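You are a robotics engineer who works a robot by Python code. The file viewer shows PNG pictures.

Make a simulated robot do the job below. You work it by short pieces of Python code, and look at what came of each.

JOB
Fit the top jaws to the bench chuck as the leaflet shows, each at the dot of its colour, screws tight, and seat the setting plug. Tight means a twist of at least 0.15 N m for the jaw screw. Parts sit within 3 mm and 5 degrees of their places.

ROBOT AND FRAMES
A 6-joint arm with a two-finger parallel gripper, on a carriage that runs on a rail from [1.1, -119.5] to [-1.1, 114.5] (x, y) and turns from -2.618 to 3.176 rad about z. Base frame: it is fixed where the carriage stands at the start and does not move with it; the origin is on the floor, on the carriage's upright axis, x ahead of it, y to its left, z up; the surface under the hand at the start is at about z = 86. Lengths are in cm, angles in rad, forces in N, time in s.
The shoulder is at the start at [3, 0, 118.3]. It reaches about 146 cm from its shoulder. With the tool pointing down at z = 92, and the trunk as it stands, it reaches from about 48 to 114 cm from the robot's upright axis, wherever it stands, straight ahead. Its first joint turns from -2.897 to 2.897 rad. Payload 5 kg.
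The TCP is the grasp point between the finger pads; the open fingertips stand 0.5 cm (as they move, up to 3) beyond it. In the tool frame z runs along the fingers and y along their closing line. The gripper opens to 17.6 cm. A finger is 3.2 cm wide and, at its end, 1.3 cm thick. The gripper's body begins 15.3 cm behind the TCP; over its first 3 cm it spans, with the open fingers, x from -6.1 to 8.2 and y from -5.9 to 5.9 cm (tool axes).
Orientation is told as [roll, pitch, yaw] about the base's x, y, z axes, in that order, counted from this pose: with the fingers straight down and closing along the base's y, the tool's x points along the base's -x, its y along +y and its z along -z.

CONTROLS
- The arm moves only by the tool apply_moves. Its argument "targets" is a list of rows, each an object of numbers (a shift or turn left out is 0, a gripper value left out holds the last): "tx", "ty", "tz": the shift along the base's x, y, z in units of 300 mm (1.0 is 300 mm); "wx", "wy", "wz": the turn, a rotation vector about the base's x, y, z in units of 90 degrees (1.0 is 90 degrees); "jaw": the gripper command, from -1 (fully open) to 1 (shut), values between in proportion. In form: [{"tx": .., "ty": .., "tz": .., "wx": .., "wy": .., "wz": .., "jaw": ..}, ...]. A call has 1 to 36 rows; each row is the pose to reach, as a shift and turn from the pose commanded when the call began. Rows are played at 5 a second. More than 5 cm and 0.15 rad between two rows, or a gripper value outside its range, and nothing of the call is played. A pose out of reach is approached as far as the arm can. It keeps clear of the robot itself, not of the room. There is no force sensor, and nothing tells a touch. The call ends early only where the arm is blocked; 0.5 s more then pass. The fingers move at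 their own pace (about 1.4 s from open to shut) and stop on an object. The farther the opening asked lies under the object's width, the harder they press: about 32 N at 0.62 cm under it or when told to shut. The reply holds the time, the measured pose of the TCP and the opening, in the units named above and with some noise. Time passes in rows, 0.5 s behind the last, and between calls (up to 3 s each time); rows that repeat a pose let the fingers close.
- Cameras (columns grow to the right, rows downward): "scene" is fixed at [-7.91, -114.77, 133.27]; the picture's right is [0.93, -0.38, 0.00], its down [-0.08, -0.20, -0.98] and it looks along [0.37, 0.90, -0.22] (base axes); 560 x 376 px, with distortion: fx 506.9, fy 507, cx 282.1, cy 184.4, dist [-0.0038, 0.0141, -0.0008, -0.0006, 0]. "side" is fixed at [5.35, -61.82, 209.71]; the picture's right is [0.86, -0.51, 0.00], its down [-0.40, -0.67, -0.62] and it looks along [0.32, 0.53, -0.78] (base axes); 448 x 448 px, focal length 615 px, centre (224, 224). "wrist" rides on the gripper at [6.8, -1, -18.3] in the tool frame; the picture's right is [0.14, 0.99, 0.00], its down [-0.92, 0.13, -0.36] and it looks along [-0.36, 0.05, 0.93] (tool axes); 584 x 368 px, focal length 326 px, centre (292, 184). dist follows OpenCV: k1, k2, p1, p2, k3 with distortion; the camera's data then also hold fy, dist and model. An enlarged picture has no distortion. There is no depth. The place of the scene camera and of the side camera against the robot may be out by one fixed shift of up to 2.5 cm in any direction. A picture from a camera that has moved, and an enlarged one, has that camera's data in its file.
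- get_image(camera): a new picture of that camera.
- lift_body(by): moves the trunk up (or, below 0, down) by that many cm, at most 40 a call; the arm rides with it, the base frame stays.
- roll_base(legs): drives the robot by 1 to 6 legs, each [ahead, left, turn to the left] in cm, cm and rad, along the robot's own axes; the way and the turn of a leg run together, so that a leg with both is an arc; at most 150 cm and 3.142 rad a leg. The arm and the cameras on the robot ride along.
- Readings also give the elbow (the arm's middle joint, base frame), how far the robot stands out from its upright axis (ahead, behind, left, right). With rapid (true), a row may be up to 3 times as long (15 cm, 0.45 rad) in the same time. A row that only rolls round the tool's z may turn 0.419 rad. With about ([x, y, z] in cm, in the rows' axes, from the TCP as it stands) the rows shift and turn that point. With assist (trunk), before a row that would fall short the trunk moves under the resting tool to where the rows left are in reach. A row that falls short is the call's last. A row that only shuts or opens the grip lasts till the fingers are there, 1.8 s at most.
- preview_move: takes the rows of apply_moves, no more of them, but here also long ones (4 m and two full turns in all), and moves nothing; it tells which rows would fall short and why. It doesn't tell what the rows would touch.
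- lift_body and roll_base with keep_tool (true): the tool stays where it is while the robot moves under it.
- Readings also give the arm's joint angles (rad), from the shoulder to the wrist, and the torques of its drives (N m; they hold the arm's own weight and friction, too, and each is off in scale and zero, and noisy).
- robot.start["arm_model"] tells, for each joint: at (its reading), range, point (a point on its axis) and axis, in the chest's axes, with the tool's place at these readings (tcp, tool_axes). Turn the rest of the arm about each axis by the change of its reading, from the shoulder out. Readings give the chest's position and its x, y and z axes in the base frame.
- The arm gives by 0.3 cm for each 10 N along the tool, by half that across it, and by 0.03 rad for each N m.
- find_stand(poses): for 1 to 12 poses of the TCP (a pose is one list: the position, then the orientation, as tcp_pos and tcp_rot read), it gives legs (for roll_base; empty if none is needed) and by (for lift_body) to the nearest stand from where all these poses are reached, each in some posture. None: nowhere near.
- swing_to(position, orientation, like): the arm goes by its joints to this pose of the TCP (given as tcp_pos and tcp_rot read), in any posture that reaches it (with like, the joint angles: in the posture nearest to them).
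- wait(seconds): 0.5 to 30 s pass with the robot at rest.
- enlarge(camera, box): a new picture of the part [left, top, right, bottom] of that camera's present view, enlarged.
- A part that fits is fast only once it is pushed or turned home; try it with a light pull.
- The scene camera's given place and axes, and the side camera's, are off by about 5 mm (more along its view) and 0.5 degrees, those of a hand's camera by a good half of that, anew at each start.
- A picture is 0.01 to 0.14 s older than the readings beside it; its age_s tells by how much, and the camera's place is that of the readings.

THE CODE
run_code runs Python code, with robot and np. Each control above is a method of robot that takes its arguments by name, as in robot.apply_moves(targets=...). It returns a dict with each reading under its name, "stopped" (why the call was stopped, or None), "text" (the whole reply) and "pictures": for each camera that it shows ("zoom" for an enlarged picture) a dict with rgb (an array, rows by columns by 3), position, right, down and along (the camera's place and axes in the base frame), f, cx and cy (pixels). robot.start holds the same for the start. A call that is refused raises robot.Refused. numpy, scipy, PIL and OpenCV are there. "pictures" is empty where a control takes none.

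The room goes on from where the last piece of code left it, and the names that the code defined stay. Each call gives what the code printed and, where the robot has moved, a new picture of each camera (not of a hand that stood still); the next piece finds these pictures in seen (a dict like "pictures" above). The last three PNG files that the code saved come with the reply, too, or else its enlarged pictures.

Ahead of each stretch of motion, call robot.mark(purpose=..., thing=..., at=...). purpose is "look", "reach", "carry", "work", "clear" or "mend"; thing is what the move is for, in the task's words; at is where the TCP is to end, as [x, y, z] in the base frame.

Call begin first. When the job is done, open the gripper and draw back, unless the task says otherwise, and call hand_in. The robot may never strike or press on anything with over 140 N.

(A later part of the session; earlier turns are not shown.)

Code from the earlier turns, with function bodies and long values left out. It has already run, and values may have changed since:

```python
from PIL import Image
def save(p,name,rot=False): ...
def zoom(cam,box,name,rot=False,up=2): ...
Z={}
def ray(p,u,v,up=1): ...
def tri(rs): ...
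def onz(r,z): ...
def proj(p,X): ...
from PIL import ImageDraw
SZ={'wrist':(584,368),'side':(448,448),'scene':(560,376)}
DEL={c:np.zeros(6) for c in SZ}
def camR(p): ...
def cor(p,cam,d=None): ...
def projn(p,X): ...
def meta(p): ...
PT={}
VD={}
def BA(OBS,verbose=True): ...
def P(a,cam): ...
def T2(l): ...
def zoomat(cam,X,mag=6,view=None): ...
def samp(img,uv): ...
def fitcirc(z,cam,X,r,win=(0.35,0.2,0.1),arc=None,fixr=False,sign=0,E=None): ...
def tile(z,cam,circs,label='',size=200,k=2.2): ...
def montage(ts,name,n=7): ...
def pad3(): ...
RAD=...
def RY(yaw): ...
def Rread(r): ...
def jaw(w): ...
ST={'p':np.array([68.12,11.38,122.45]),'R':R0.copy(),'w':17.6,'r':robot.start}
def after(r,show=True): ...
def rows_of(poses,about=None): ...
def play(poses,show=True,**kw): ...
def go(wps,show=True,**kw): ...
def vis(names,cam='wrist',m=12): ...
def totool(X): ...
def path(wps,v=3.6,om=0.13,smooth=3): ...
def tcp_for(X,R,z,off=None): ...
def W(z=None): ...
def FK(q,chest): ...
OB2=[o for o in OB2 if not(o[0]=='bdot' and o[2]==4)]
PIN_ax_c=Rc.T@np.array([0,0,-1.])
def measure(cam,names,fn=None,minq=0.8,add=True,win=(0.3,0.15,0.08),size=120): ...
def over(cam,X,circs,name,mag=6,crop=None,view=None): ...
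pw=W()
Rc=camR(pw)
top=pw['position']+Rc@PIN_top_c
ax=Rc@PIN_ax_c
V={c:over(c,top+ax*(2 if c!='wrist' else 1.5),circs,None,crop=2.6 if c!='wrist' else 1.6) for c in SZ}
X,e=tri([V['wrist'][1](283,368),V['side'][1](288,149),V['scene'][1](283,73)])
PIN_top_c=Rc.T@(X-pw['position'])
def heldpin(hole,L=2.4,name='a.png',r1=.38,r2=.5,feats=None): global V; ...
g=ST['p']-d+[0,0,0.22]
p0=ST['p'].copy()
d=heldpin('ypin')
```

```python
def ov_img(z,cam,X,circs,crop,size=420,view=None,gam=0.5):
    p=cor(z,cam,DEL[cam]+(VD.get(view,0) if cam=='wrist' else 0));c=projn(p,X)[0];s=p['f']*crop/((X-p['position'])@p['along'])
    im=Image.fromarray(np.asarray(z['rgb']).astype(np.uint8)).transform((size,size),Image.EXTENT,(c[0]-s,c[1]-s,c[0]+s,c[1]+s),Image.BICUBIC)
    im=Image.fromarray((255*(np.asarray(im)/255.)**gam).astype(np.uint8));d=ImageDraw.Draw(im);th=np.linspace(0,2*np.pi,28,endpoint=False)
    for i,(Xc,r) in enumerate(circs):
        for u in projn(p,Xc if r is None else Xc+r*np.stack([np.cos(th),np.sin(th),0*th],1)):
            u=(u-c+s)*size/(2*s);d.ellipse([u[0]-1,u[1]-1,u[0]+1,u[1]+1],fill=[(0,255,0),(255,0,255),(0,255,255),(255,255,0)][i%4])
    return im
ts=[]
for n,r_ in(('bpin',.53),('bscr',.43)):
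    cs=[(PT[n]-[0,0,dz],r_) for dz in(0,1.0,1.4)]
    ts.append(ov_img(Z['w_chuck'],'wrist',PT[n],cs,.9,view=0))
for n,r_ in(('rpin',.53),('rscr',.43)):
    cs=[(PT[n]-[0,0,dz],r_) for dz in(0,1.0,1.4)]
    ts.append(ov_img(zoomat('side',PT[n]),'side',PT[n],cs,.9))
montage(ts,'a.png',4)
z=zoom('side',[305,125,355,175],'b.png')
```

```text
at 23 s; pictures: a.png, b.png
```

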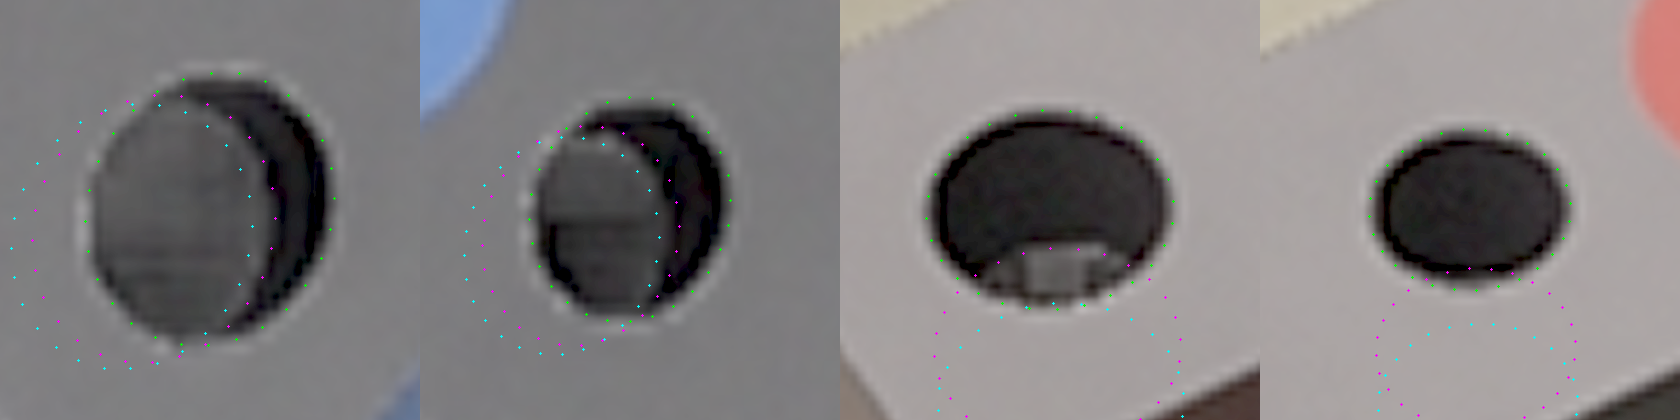

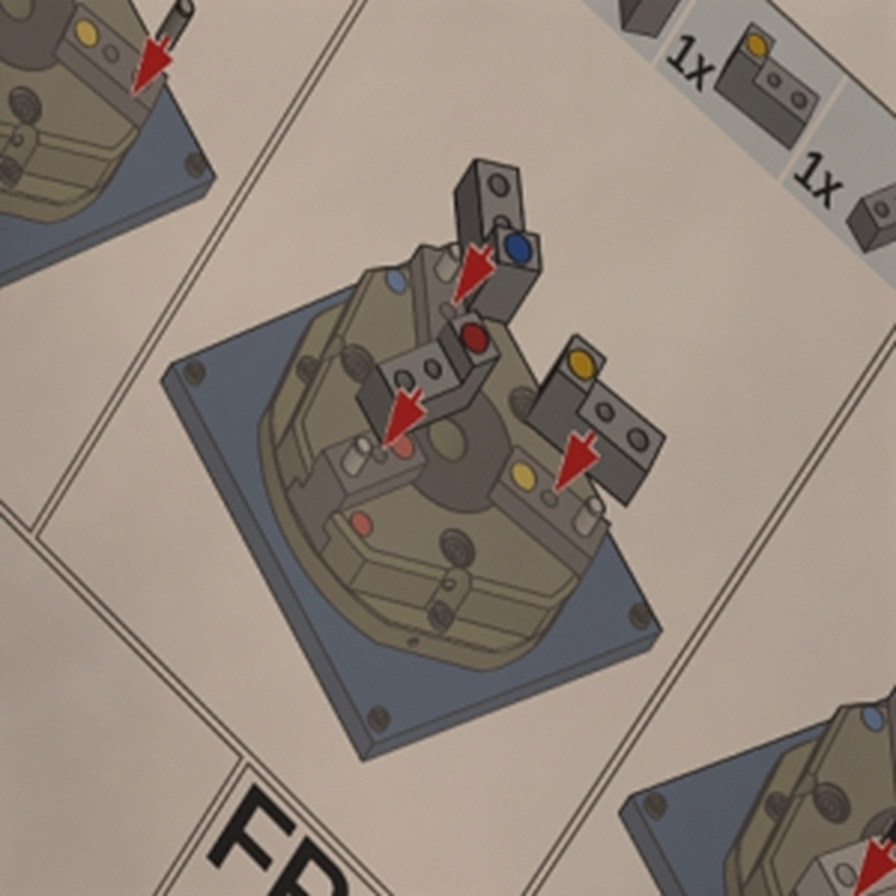

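```python
def TT(l):
    rs=[]
    for a,u,v,view in l:
        cam={'s':'side','c':'scene','w':'wrist'}[a[0]];rs.append(ray(cor(Z[a],cam,DEL[cam]+(VD[view] if cam=='wrist' else 0)),u,v,2))
    return tri(rs)
PT['P1'],e=TT([('s_f',12,377,0),('c_chuck',848,226,0),('w_chuck',980,673,0)]);print(PT['P1'],e)
PT['P3'],e=TT([('s_jaws',315,721,0),('c_chuck',56,310,0)]);print(PT['P3'],e)
for n in('rpin','ypin','bpin'): RAD[n]=.53
del RAD['ypin']
robot.mark(purpose='clear',thing='first pin',at=[56.1,8.3,98.5])
p0=ST['p']+[0,0,0.7]
g=np.array([PT['P1'][0]+0.08,PT['P1'][1]-0.08,PT['P1'][2]+1.48])
ps=[(p0,RY(55),0.3),(p0,RY(55),2.4)]
r=play(ps,show=False)
robot.mark(purpose='reach',thing='second pin',at=g.round(1).tolist())
r=go([(p0+[0,0,4],None,None),([g[0]-1,g[1]-2,98],None,None),([g[0],g[1],93.5],None,None),(g,None,None,1.6)],smooth=2)
def seepin(n,r_=0.36,name='a.png',add=True):
    o=measure('wrist',vis(RAD));print(list(o));BA(OB2,False)
    pw=W();Rc=camR(pw);z=zoomat('wrist',PT[n]);zz=dict(z);zz.update({k:v for k,v in W(z).items() if k in('position','right','down','along')})
    sv=DEL['wrist'];DEL['wrist']=np.zeros(6)
    X,rr,q=fitcirc(zz,'wrist',PT[n],r_+.14,(0.3,0.12,0.06));DEL['wrist']=sv
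    want=pw['position']+Rc@PIN_top_c
    print('fit',X.round(2),round(rr,3),q,'pin-want (tool)',(ST['R'].T@(X-want)).round(2))
    ims=[over(c,X,[(X,rr),(want,.2)],None,crop=1.8)[0] for c in('wrist','side')];montage(ims,name,2)
    return X,want
X,want=seepin('P1')
```

```text
[68.61899156 29.63361215 88.40395802] [0.05, 0.04, 0.02]
[43.63167545 30.02139737 88.39994097] [0.01, 0.01]
t 26.6 tcp [68.91, 29.72, 90.0] err [0.21 0.17 0.12] [ 0.004 -0.001  0.001] w 2.37 stop None 
  q [0.356, 0.728, 0.0, 1.97, 0.009, 0.445, -1.323] tq [2.37, -48.96, -0.35, -7.98, -0.05, 0.09, -0.35]
['Jr', 'Jrp', 'Jbp', 'Jyp', 'Jys']
fit [68.69 29.71 88.4 ] 0.335 0.875 pin-want (tool) [ 0.01  0.14 -0.02]
at 27 s; pictures: scene, wrist, side, a.png
```

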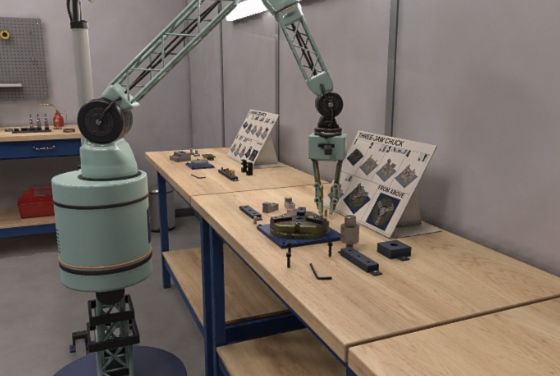

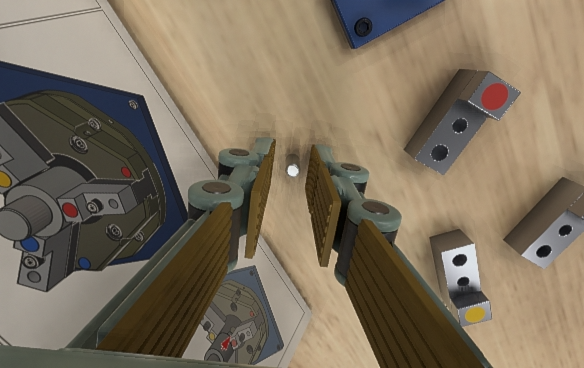

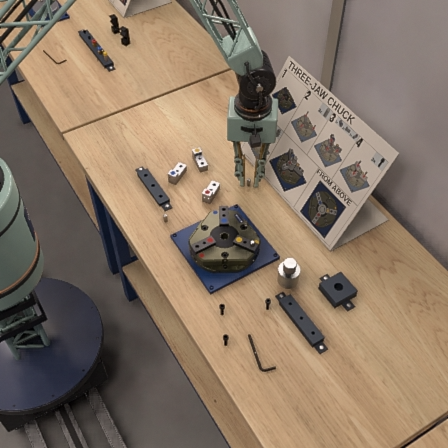

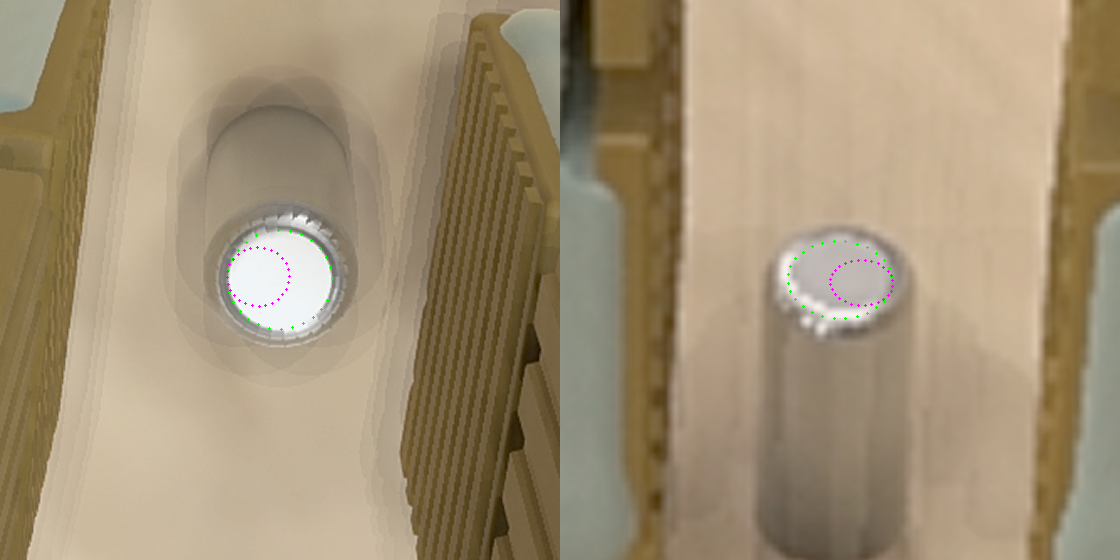

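```python
g=ST['p']+RY(55)@np.array([0,0.13,0])
r=play([(g,RY(55),1.6),(g,RY(55),1.2),(g,RY(55),0.3)])
off=np.array([0,0.12,-1.5])
h=PT['bpin'];g=np.array([h[0]-off[0],h[1]-off[1],h[2]+0.9+2.4-off[2]])
robot.mark(purpose='carry',thing='second pin',at=[g[0],g[1],g[2]-1.9])
r=go([(ST['p']+[-0.5,-0.3,8.5],None,None),(g+[0,0,1.5],None,None),(g,None,None,1.2)],smooth=2)
def fitW(X,r_,win=(0.15,0.1,0.06),**kw):
    z=zoomat('wrist',X);zz=dict(z);zz.update({k:v for k,v in W(z).items() if k in('position','right','down','along')})
    sv=DEL['wrist'];DEL['wrist']=np.zeros(6)
    try: return fitcirc(zz,'wrist',X,r_,win,**kw)
    finally: DEL['wrist']=sv
def repin():
    global PIN_top_c
    pw=W();Rc=camR(pw);top=pw['position']+Rc@PIN_top_c
    X,rr,q=fitW(top,0.33,(0.15,0.08,0.04),sign=-1);print('top shift',(X-top).round(3),round(rr,3),q)
    if q>.7: PIN_top_c=Rc.T@(X-pw['position'])
repin();d=heldpin('bpin',r1=.33)
```

```text
t 27.5 tcp [68.82, 29.76, 89.91] err [0.23 0.13 0.03] [ 0.004 -0.001  0.001] w 0.99 stop None 
  q [0.356, 0.726, 0.0, 1.974, 0.009, 0.442, -1.323] tq [3.07, -47.42, -0.11, -6.16, 0.34, 0.03, -0.31]
t 29.9 tcp [56.1, 21.42, 97.06] err [0.12 0.08 0.03] [ 0.002 -0.     0.001] w 0.99 stop None 
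  q [0.55, 0.564, 0.0, 2.131, 0.0, 0.449, -1.51] tq [3.06, -42.3, -0.3, -5.13, -0.02, -0.07, -0.73]
top shift [0.01  0.033 0.   ] 0.341 0.8333333333333334
['bdot', 'rdot', 'bscr', 'Jyp', 'Jys', 'H1', 'H2', 'H3']
ax [-0.    -0.002 -1.   ] bottom-hole [ 0.08  -0.143  0.815]
at 30 s; pictures: scene, wrist, side, a.png
```

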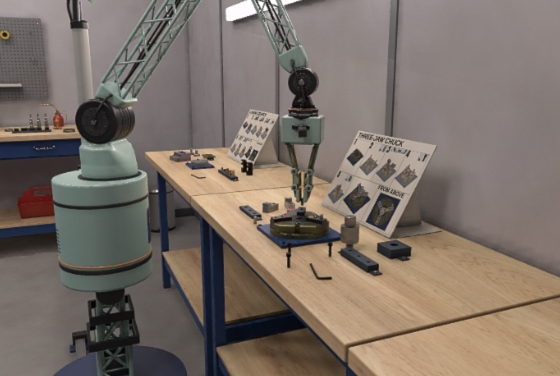

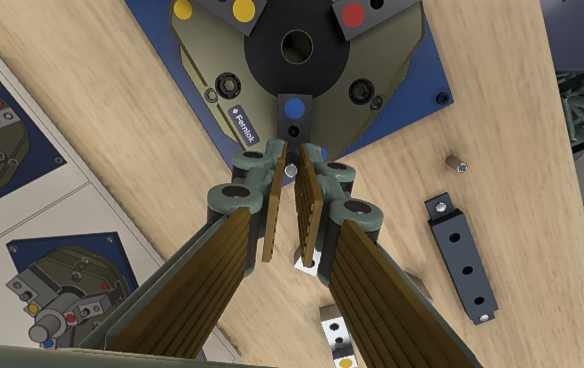

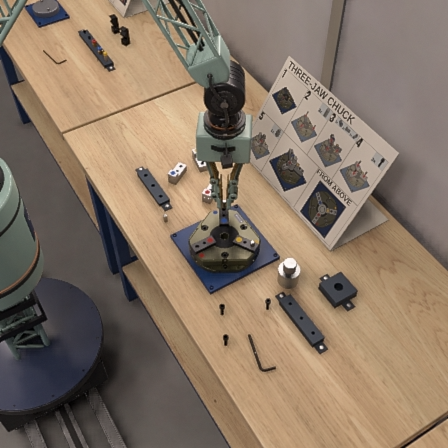

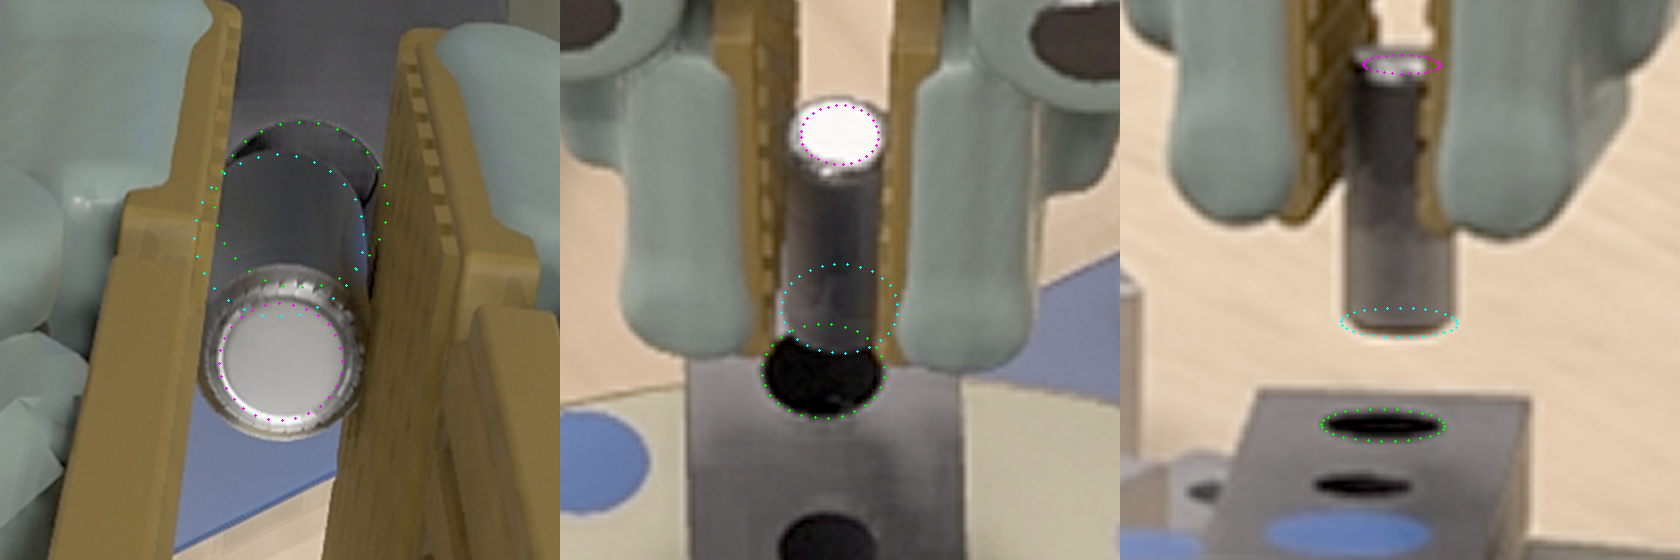

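```python
def nudge(d,left):
    g=ST['p']-np.array(d)+[0,0,left]
    return play([(np.array([g[0],g[1],(ST['p'][2]+g[2])/2]),ST['R'],ST['w']),(g,ST['R'],ST['w'])])
r=nudge([0.075,-0.15,0.85],0.18)
d=heldpin('bpin',r1=.33)
```

```text
t 30.6 tcp [56.13, 21.57, 96.41] err [0.22 0.08 0.05] [0.001 0.002 0.   ] w 0.99 stop None 
  q [0.546, 0.571, 0.0, 2.136, -0.002, 0.435, -1.504] tq [2.39, -41.37, 0.09, -4.61, 0.22, -0.13, -0.37]
['bdot', 'Jyp', 'Jys', 'H1', 'H2', 'H3', 'cen']
ax [ 0.    -0.003 -1.   ] bottom-hole [0.058 0.076 0.207]
at 31 s; pictures: scene, wrist, side, a.png
```

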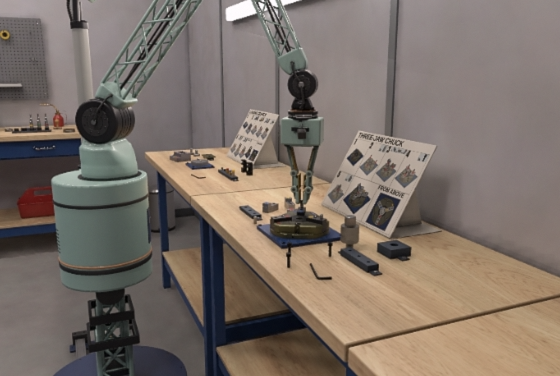

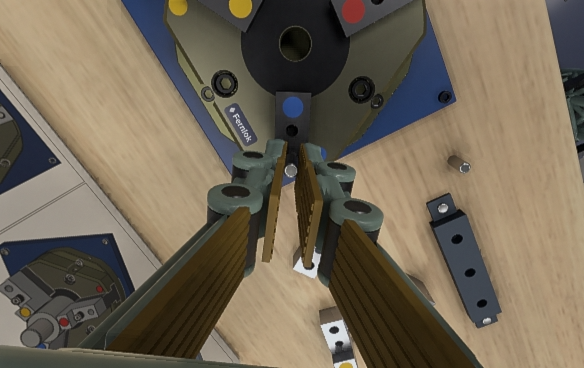

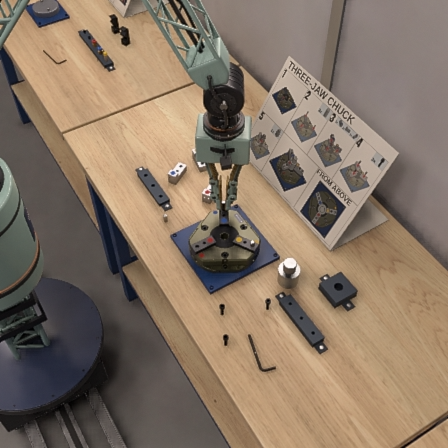

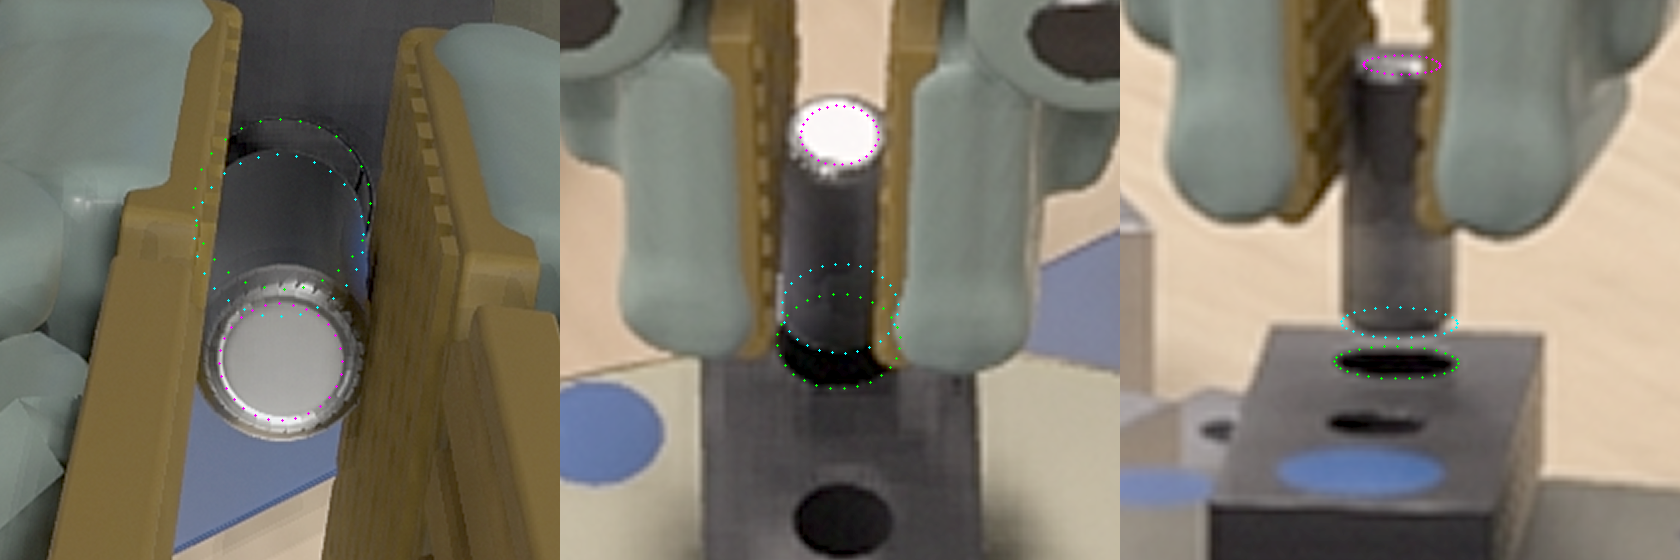

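```python
p0=ST['p']+[-0.035,-0.045,0]
r=play([(p0+[0,0,-dz],RY(55),0.3) for dz in(0.2,0.55,1.0,1.45,1.8)])
d=heldpin('bpin',r1=.33)
```

```text
t 31.7 tcp [55.99, 21.48, 95.01] err [0.12 0.04 0.45] [ 0.004 -0.001  0.002] w 0.99 stop None 
  q [0.55, 0.592, 0.0, 2.142, 0.01, 0.41, -1.52] tq [3.99, -34.47, -1.53, -5.9, -0.25, -0.41, -0.31]
['bdot', 'bscr', 'Jrp', 'Jyp', 'Jys', 'H1', 'H2', 'H3']
ax [ 0.003  0.002 -1.   ] bottom-hole [-0.001  0.038 -1.153]
at 32 s; pictures: scene, wrist, side, a.png
```

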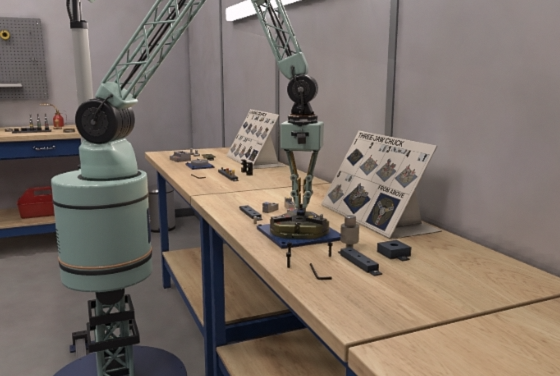

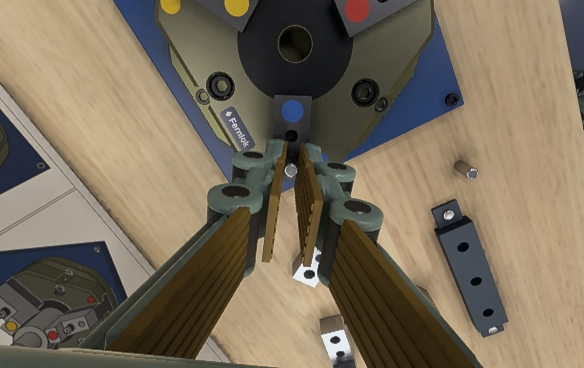

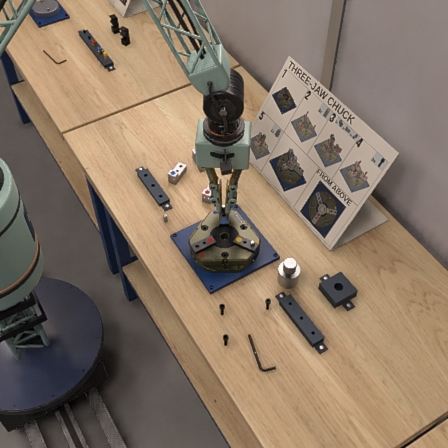

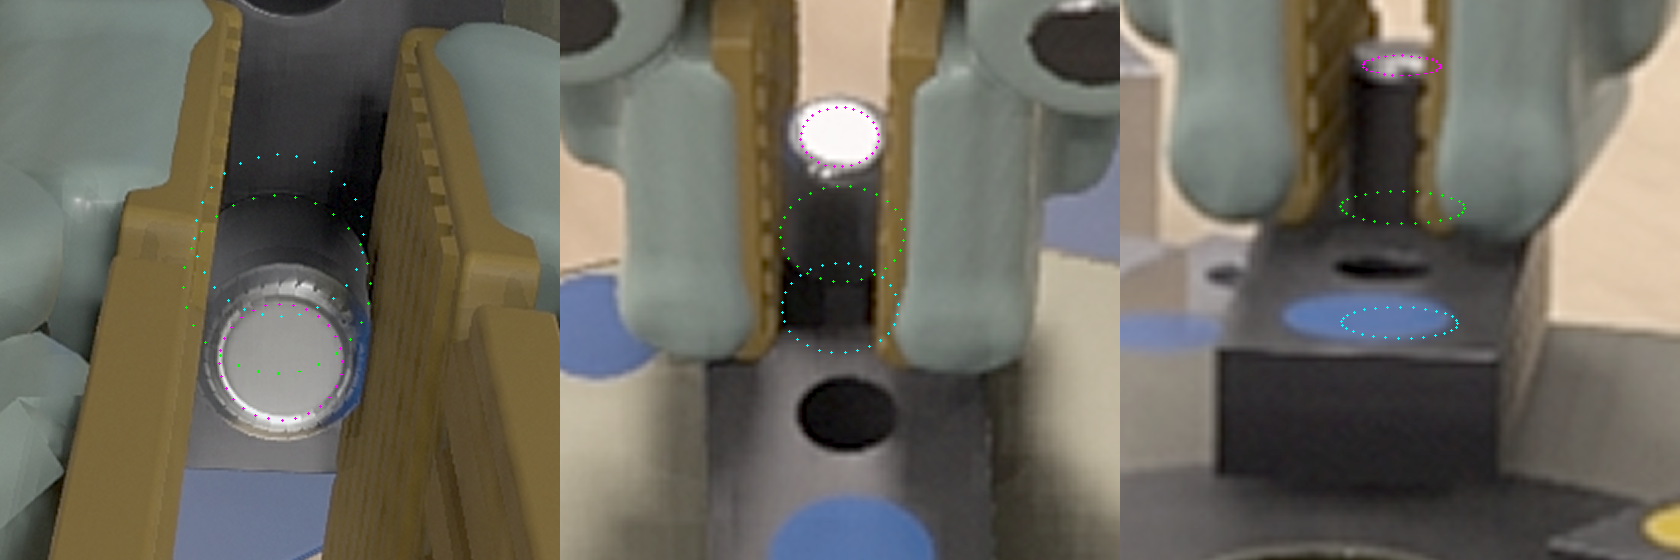

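```python
del RAD['bpin']
z=zoomat('wrist',PT['P3']);X,rr,q=fitW(PT['P3'],0.34,sign=-1);print(X,rr,q)
X3,e=tri([ray(W(z),*projn(W(z),X)[0]),ray(cor(Z['s_jaws'],'side'),315,721,2),ray(cor(Z['c_chuck'],'scene'),56,310,2)]);print(X3,e)
PT['P3']=X3
robot.mark(purpose='clear',thing='second pin',at=[56,21.5,99])
p0=ST['p']+[0,0,0.42]
r=play([(p0,RY(55),0.3),(p0,RY(55),2.4)],show=False)
g=np.array([X3[0]-0.03,X3[1]-0.06,X3[2]+1.55])
robot.mark(purpose='reach',thing='third pin',at=g.round(1).tolist())
r=go([(p0+[0,0,3.5],None,None),([g[0]+1.5,g[1]-0.7,97.5],None,None),([g[0],g[1],93.5],None,None),(g,None,None,1.6)],smooth=2)
X,want=seepin('P3')
```

```text
[43.66185641 29.99181572 88.39994097] 0.40610996337352084 0.7638888888888888
[43.64899832 30.0174862  88.41290872] [0.03, 0.02, 0.02]
t 35.1 tcp [43.68, 30.08, 89.94] err [ 0.06  0.12 -0.02] [ 0.002  0.001 -0.001] w 2.35 stop None 
  q [0.531, 0.588, 0.0, 2.48, 0.005, 0.075, -1.496] tq [3.14, -37.4, -1.27, -0.98, 0.03, 0.13, -0.16]
['bd2', 'Jr', 'Jb', 'H1', 'H2', 'H3']
fit [43.66 30.03 88.41] 0.347 0.8055555555555556 pin-want (tool) [-0.05 -0.04 -0.01]
at 35 s; pictures: scene, wrist, side, a.png
```

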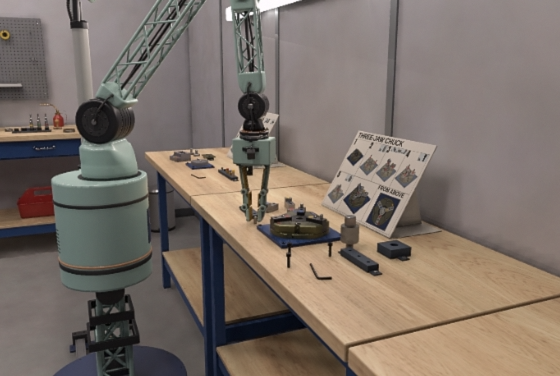

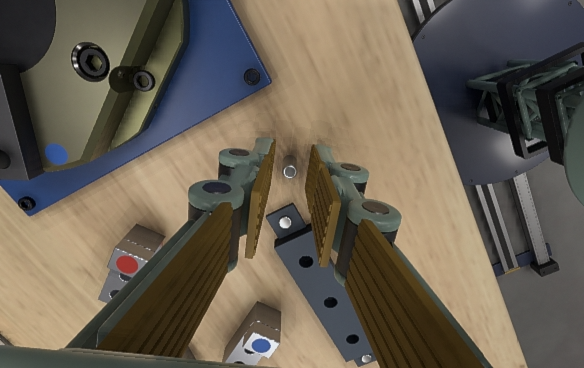

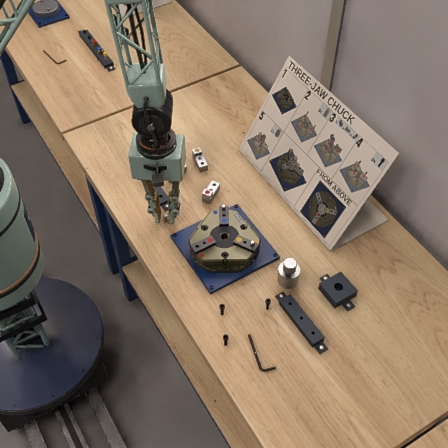

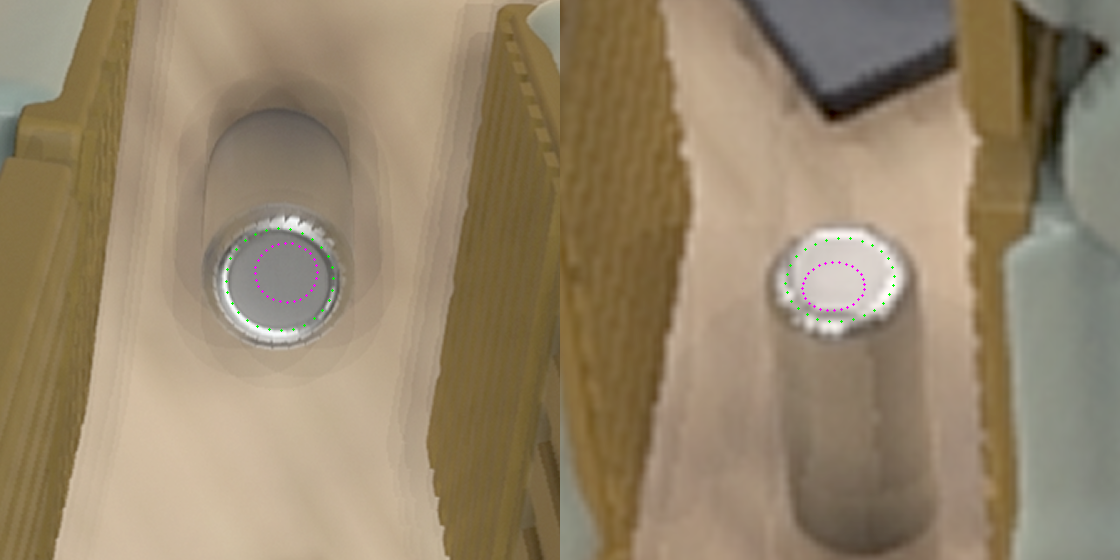

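```python
g=ST['p'].copy()
r=play([(g,RY(55),1.3),(g,RY(55),0.3)])
pw=W();PIN_top_c=PIN_top_c+camR(pw).T@np.array([0,0,0.06])
off=np.array([0.05,0.1,-1.5])
h=PT['rpin'];g=np.array([h[0]-off[0],h[1]-off[1],h[2]+0.55+2.4-off[2]])
robot.mark(purpose='carry',thing='third pin',at=[g[0],g[1],g[2]-1.55])
r=go([(ST['p']+[0,-0.8,8.3],None,None),(g+[0,0,1.7],None,None),(g,None,None,1.1)],smooth=2)
repin();d=heldpin('rpin',r1=.33)
```

```text
t 36.3 tcp [43.71, 30.07, 89.96] err [ 0.09  0.11 -0.  ] [ 0.002  0.001 -0.001] w 0.99 stop None 
  q [0.531, 0.586, 0.0, 2.478, 0.003, 0.077, -1.494] tq [3.69, -35.41, 0.76, -2.21, 0.08, -0.25, -0.42]
t 38.6 tcp [44.81, 14.61, 96.82] err [ 0.19 -0.05  0.17] [ 0.001 -0.001 -0.001] w 0.99 stop None 
  q [0.752, 0.527, 0.0, 2.239, 0.0, 0.375, -1.712] tq [2.86, -35.11, 0.81, -6.29, 0.21, -0.08, -0.42]
top shift [-0.017  0.032  0.   ] 0.398 0.7638888888888888
['ydot', 'rd2', 'yscr', 'Jr', 'Jrp']
ax [ 0.    -0.002 -1.   ] bottom-hole [ 0.113 -0.19   0.628]
at 39 s; pictures: scene, wrist, side, a.png
```

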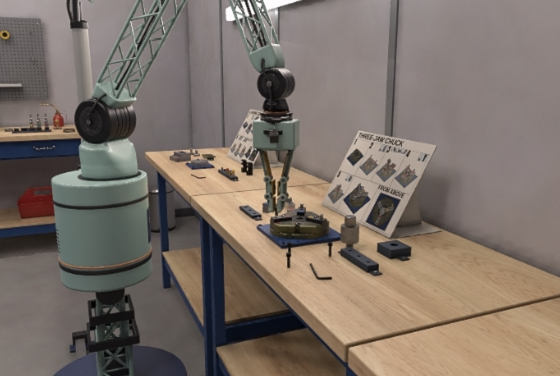

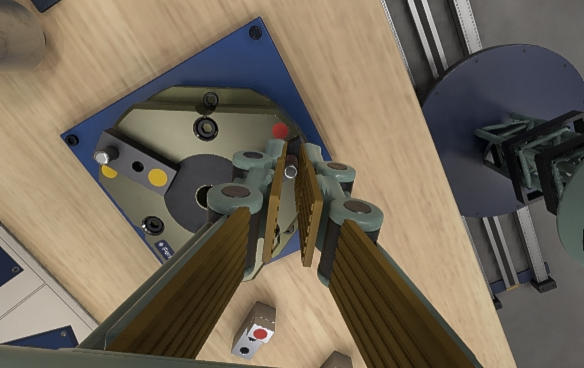

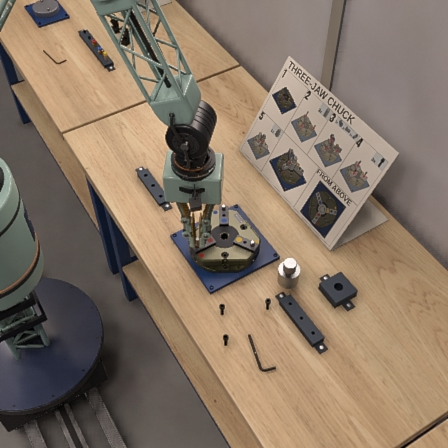

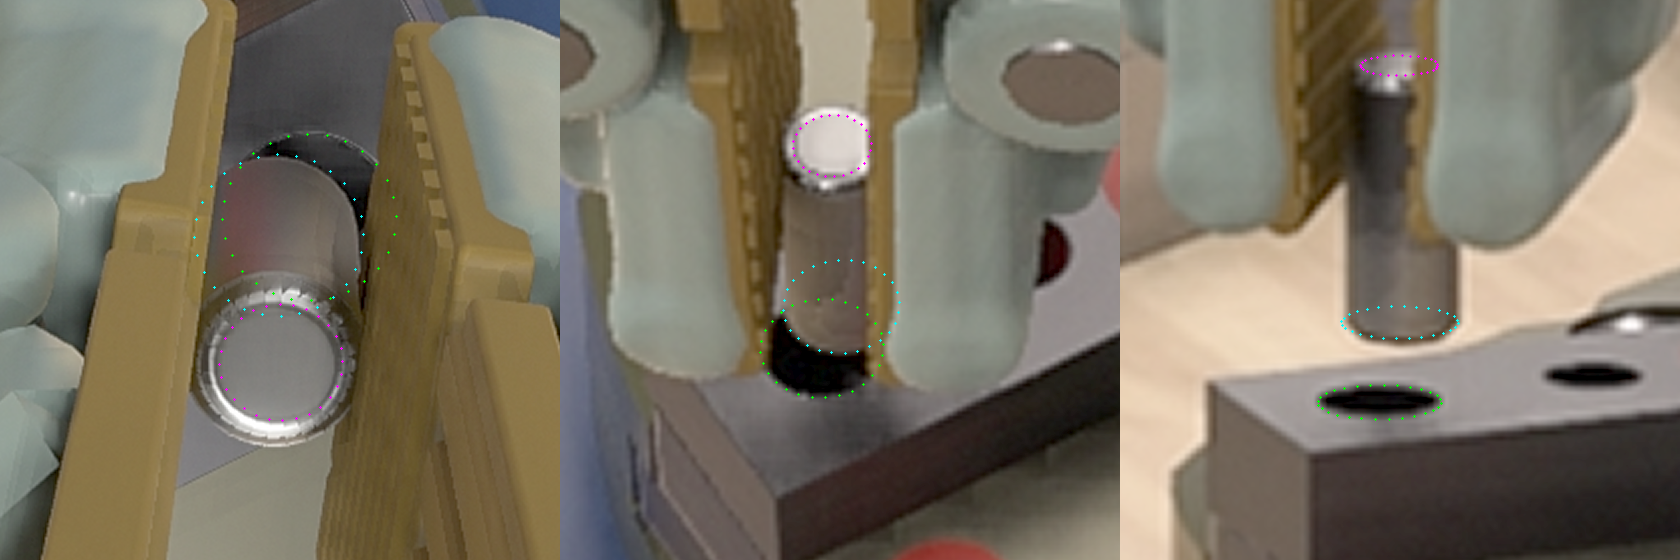

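```python
pw=W();Rc=camR(pw);top=pw['position']+Rc@PIN_top_c
X,e=tri([V['wrist'][1](276,363),V['side'][1](271,145),V['scene'][1](279,67)]);print(X-top,e)
PIN_top_c=Rc.T@(X-pw['position']);d=d+X-top;print(d)
r=nudge(d*[.9,.9,1],0.15)
d=heldpin('rpin',r1=.33)
```

```text
[ 0.00822975  0.00614066 -0.01099087] [0.02, 0.02, 0.01]
[ 0.12156399 -0.18385722  0.61738954]
t 39.4 tcp [44.6, 14.77, 96.05] err [ 0.09 -0.06 -0.13] [ 0.002  0.001 -0.001] w 0.99 stop None 
  q [0.752, 0.534, 0.0, 2.248, 0.0, 0.361, -1.712] tq [4.51, -37.35, 0.5, -6.53, -0.03, -0.27, -0.46]
['ydot', 'yscr', 'Jr', 'Jrp']
ax [ 0.001 -0.001 -1.   ] bottom-hole [-0.102  0.015  0.015]
at 39 s; pictures: scene, wrist, side, a.png
```

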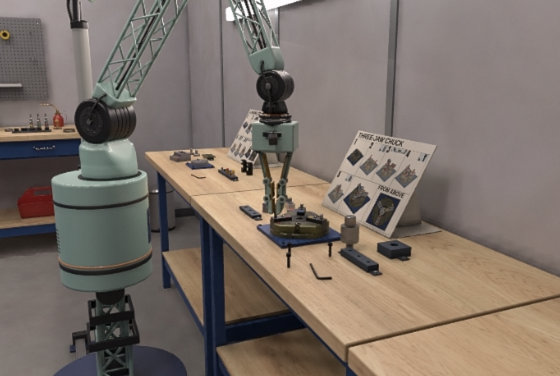

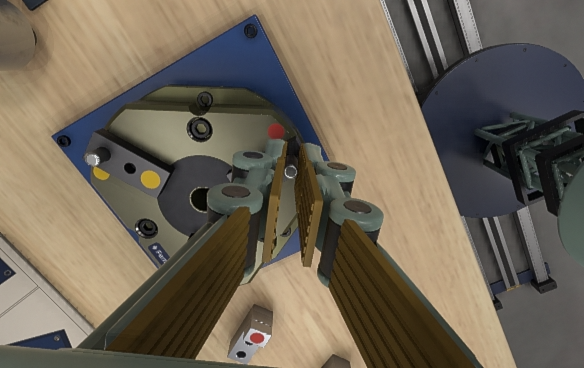

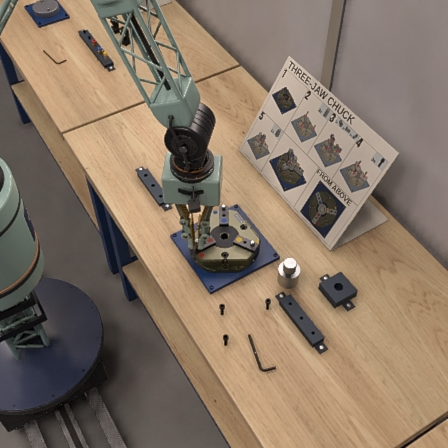

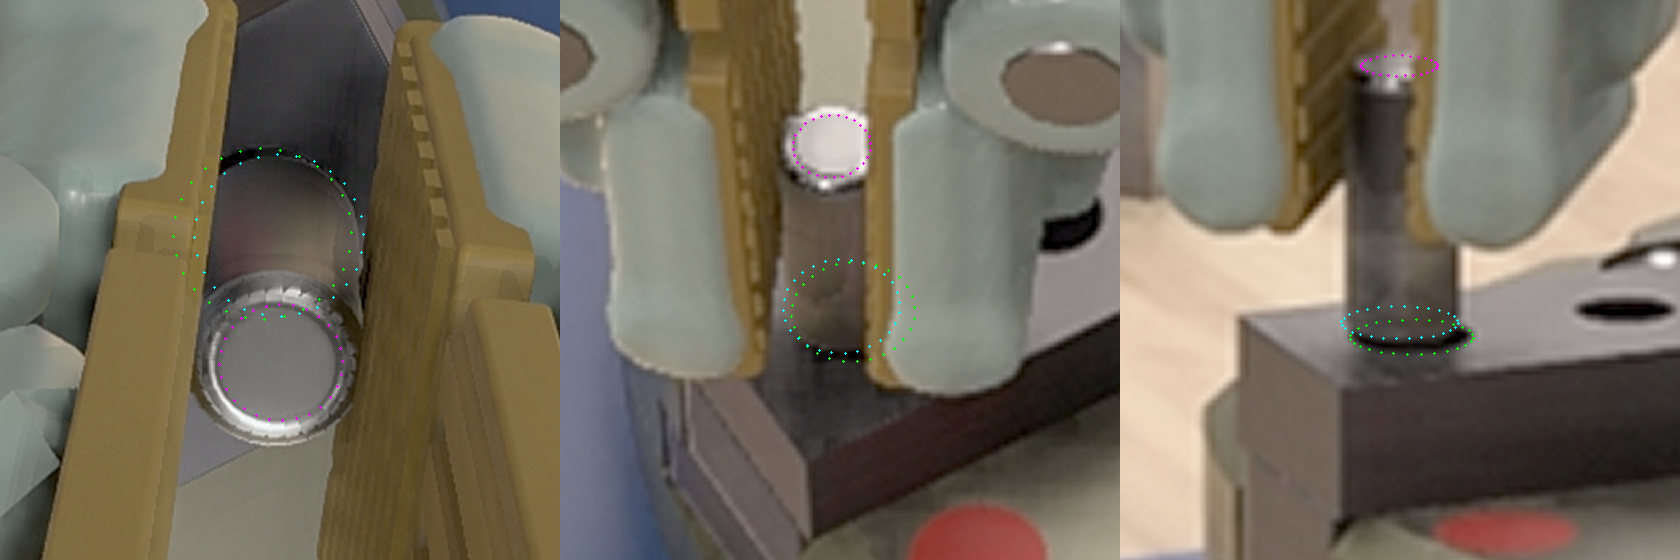

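```python
p0=ST['p']+[0.05,-0.01,0]
r=play([(p0+[0,0,-dz],RY(55),0.3) for dz in(0.1,0.4,0.85,1.3,1.6)])
d=heldpin('rpin',r1=.33)
```

```text
t 40.5 tcp [44.72, 14.81, 95.16] err [ 0.16 -0.01  0.58] [-0.006 -0.    -0.001] w 0.99 stop None 
  q [0.747, 0.552, 0.0, 2.255, -0.017, 0.333, -1.689] tq [3.1, -27.97, -0.42, -1.57, 0.69, 0.77, -0.76]
['ydot', 'yscr', 'Jr']
ax [ 0.002 -0.01  -1.   ] bottom-hole [-0.025  0.029 -0.994]
at 41 s; pictures: scene, wrist, side, a.png
```

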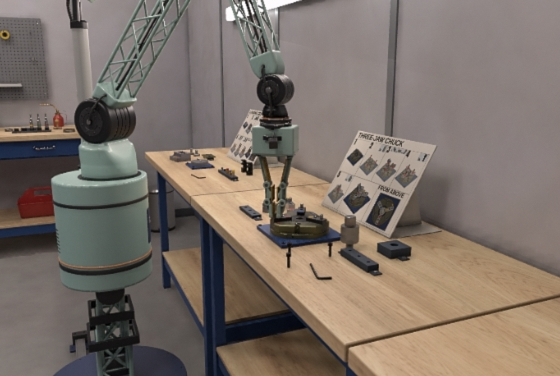

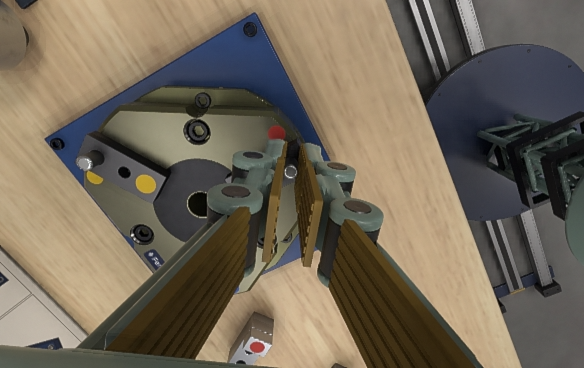

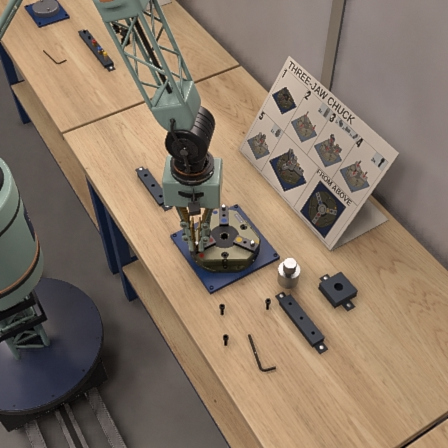

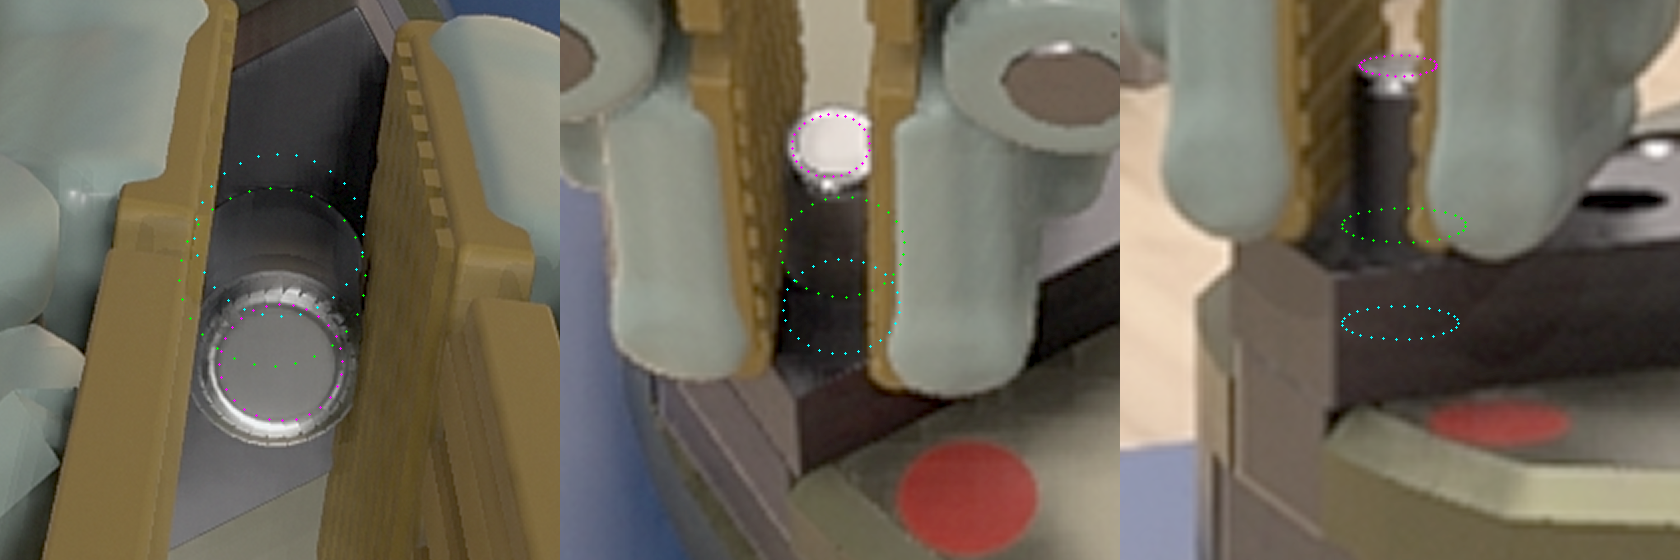

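```python
del RAD['rpin']
for n in ['Jr','Jrp','Jb','Jbp','Jy','Jyp','rpin','rscr','rdot','bpin','bscr','bdot','ypin','yscr','ydot']: print(n,PT[n].round(2),end='; ')
def ang(a,b): d=PT[b]-PT[a];return float(np.degrees(np.arctan2(d[1],d[0])))
print([round(ang(*x),2) for x in(('Jrp','Jr'),('Jbp','Jb'),('Jyp','Jy'),('rpin','rdot'),('bpin','bdot'),('ypin','ydot'))])
def uv_(a): return np.array([np.cos(np.radians(a)),np.sin(np.radians(a)),0])
a=ang('Jrp','Jr');psi=a+180
g=PT['Jrp']+2.1*uv_(a);g[2]=PT['Jrp'][2]+1.15;g[:2]-=[0.05,0.05]
robot.mark(purpose='clear',thing='third pin',at=[44.7,14.8,99])
p0=ST['p']+[0,0,0.55]
r=play([(p0,RY(55),0.3),(p0,RY(55),2.4)],show=False)
robot.mark(purpose='reach',thing='red top jaw',at=g.round(1).tolist())
r=go([(p0+[0,0,4.2],None,None),([g[0]-1,g[1]-1.5,99],RY(psi),4.2),([g[0],g[1],94],None,None),(g,None,None,1.8)],smooth=2)
Z['w']=zoom('wrist',[210,105,380,225],'a.png',up=1.5)
```

```text
Jr [56.44 30.61 89.47]; Jrp [59.84 32.95 88.24]; Jb [51.89 41.27 89.47]; Jbp [55.37 43.49 88.25]; Jy [61.64 45.52 89.45]; Jyp [61.   41.44 88.25]; rpin [44.66 14.77 92.18]; rscr [46.66 14.79 92.18]; rdot [48.26 14.8  92.21]; bpin [55.98 21.47 92.18]; bscr [55.   19.73 92.18]; bdot [54.22 18.33 92.2 ]; ypin [56.13  8.33 92.17]; yscr [55.11 10.05 92.17]; ydot [54.29 11.41 92.2 ]; [-145.55, -147.46, 81.12, 0.57, -119.35, 120.77]
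t 44.2 tcp [58.01, 31.8, 89.49] err [-0.05  0.09  0.1 ] [-0.001  0.003 -0.   ] w 4.16 stop None 
  q [0.382, 0.656, 0.0, 2.218, -0.005, 0.269, -0.977] tq [2.33, -38.68, 0.61, -2.7, 0.29, -0.27, -0.31]
at 44 s; pictures: scene, wrist, side, a.png
```

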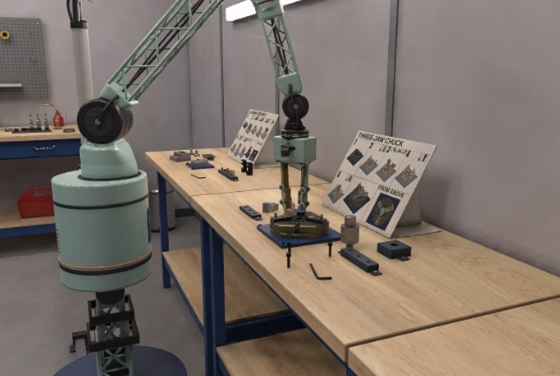

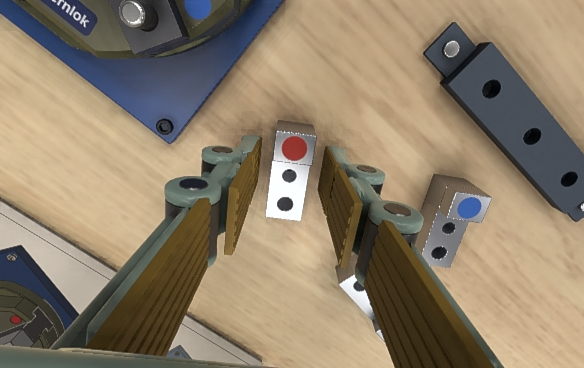

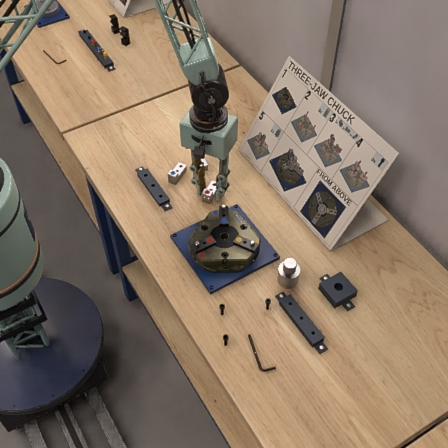

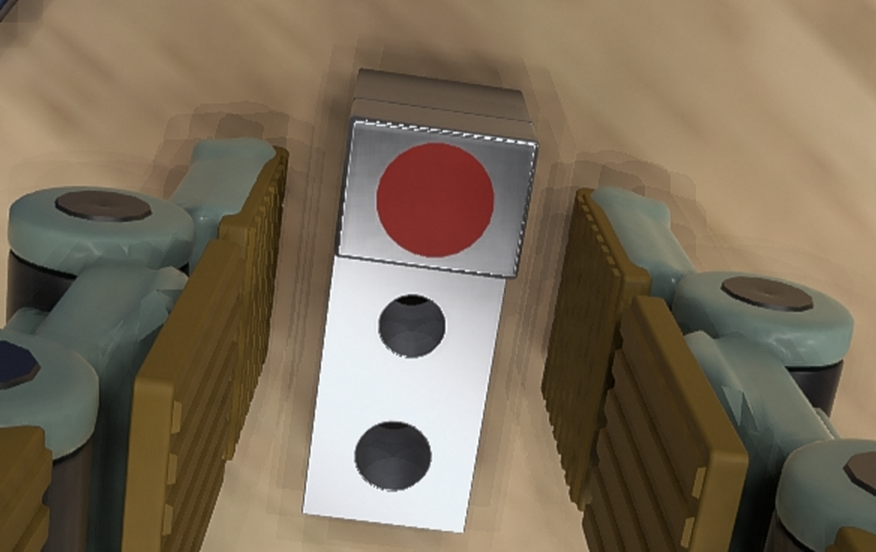

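```python
o=measure('wrist',vis(RAD));print({k:round(v[1],3) for k,v in o.items()});BA(OB2,False)
g=ST['p'].copy();R=ST['R']
r=play([(g,R,2.9),(g,R,1.4)])
JC={}
def holdjaw(n):
    # store the held jaw's marks in the camera frame
    for k in(n,n+'p',n+'s'): RAD.pop(k,None)
    o=measure('wrist',vis(RAD));BA(OB2,False)
    pw=W();Rc=camR(pw);u=PT[n]-PT[n+'p'];u[2]=0;u/=np.linalg.norm(u)
    for k,X,r_ in(('dot',PT[n],.74),('pin',PT[n+'p'],.535),('scr',PT[n+'p']+2*u,.45)):
        Y,rr,q=fitW(X,r_,(0.25,0.12,0.06));print(k,(Y-X).round(3),round(rr,3),q,totool(Y).round(2));JC[k]=Rc.T@(Y-pw['position'])
    JC['ax']=Rc.T@np.array([0,0,-1.])
holdjaw('Jr')
```

```text
{'Jr': np.float64(0.741), 'Jb': np.float64(0.742), 'Jrp': np.float64(0.546), 'Jbp': np.float64(0.537), 'H1': np.float64(0.558), 'H2': np.float64(0.558), 'H3': np.float64(0.56)}
t 45.4 tcp [58.04, 31.83, 89.45] err [-0.02  0.12  0.06] [-0.002  0.003 -0.   ] w 2.4 stop None 
  q [0.38, 0.658, 0.0, 2.218, -0.009, 0.267, -0.974] tq [4.88, -41.22, -0.9, -2.72, 0.22, -0.07, -0.36]
dot [-0.025  0.049  0.   ] 0.741 1.0 [ 2.03 -0.08 -0.02]
pin [-0.025  0.05   0.   ] 0.548 1.0 [-2.1  -0.08  1.19]
scr [-0.021  0.054  0.   ] 0.463 1.0 [-0.1  -0.07  1.2 ]
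at 45 s; pictures: scene, wrist, side, 466_zoom.png, 467_zoom.png, 468_zoom.png
```

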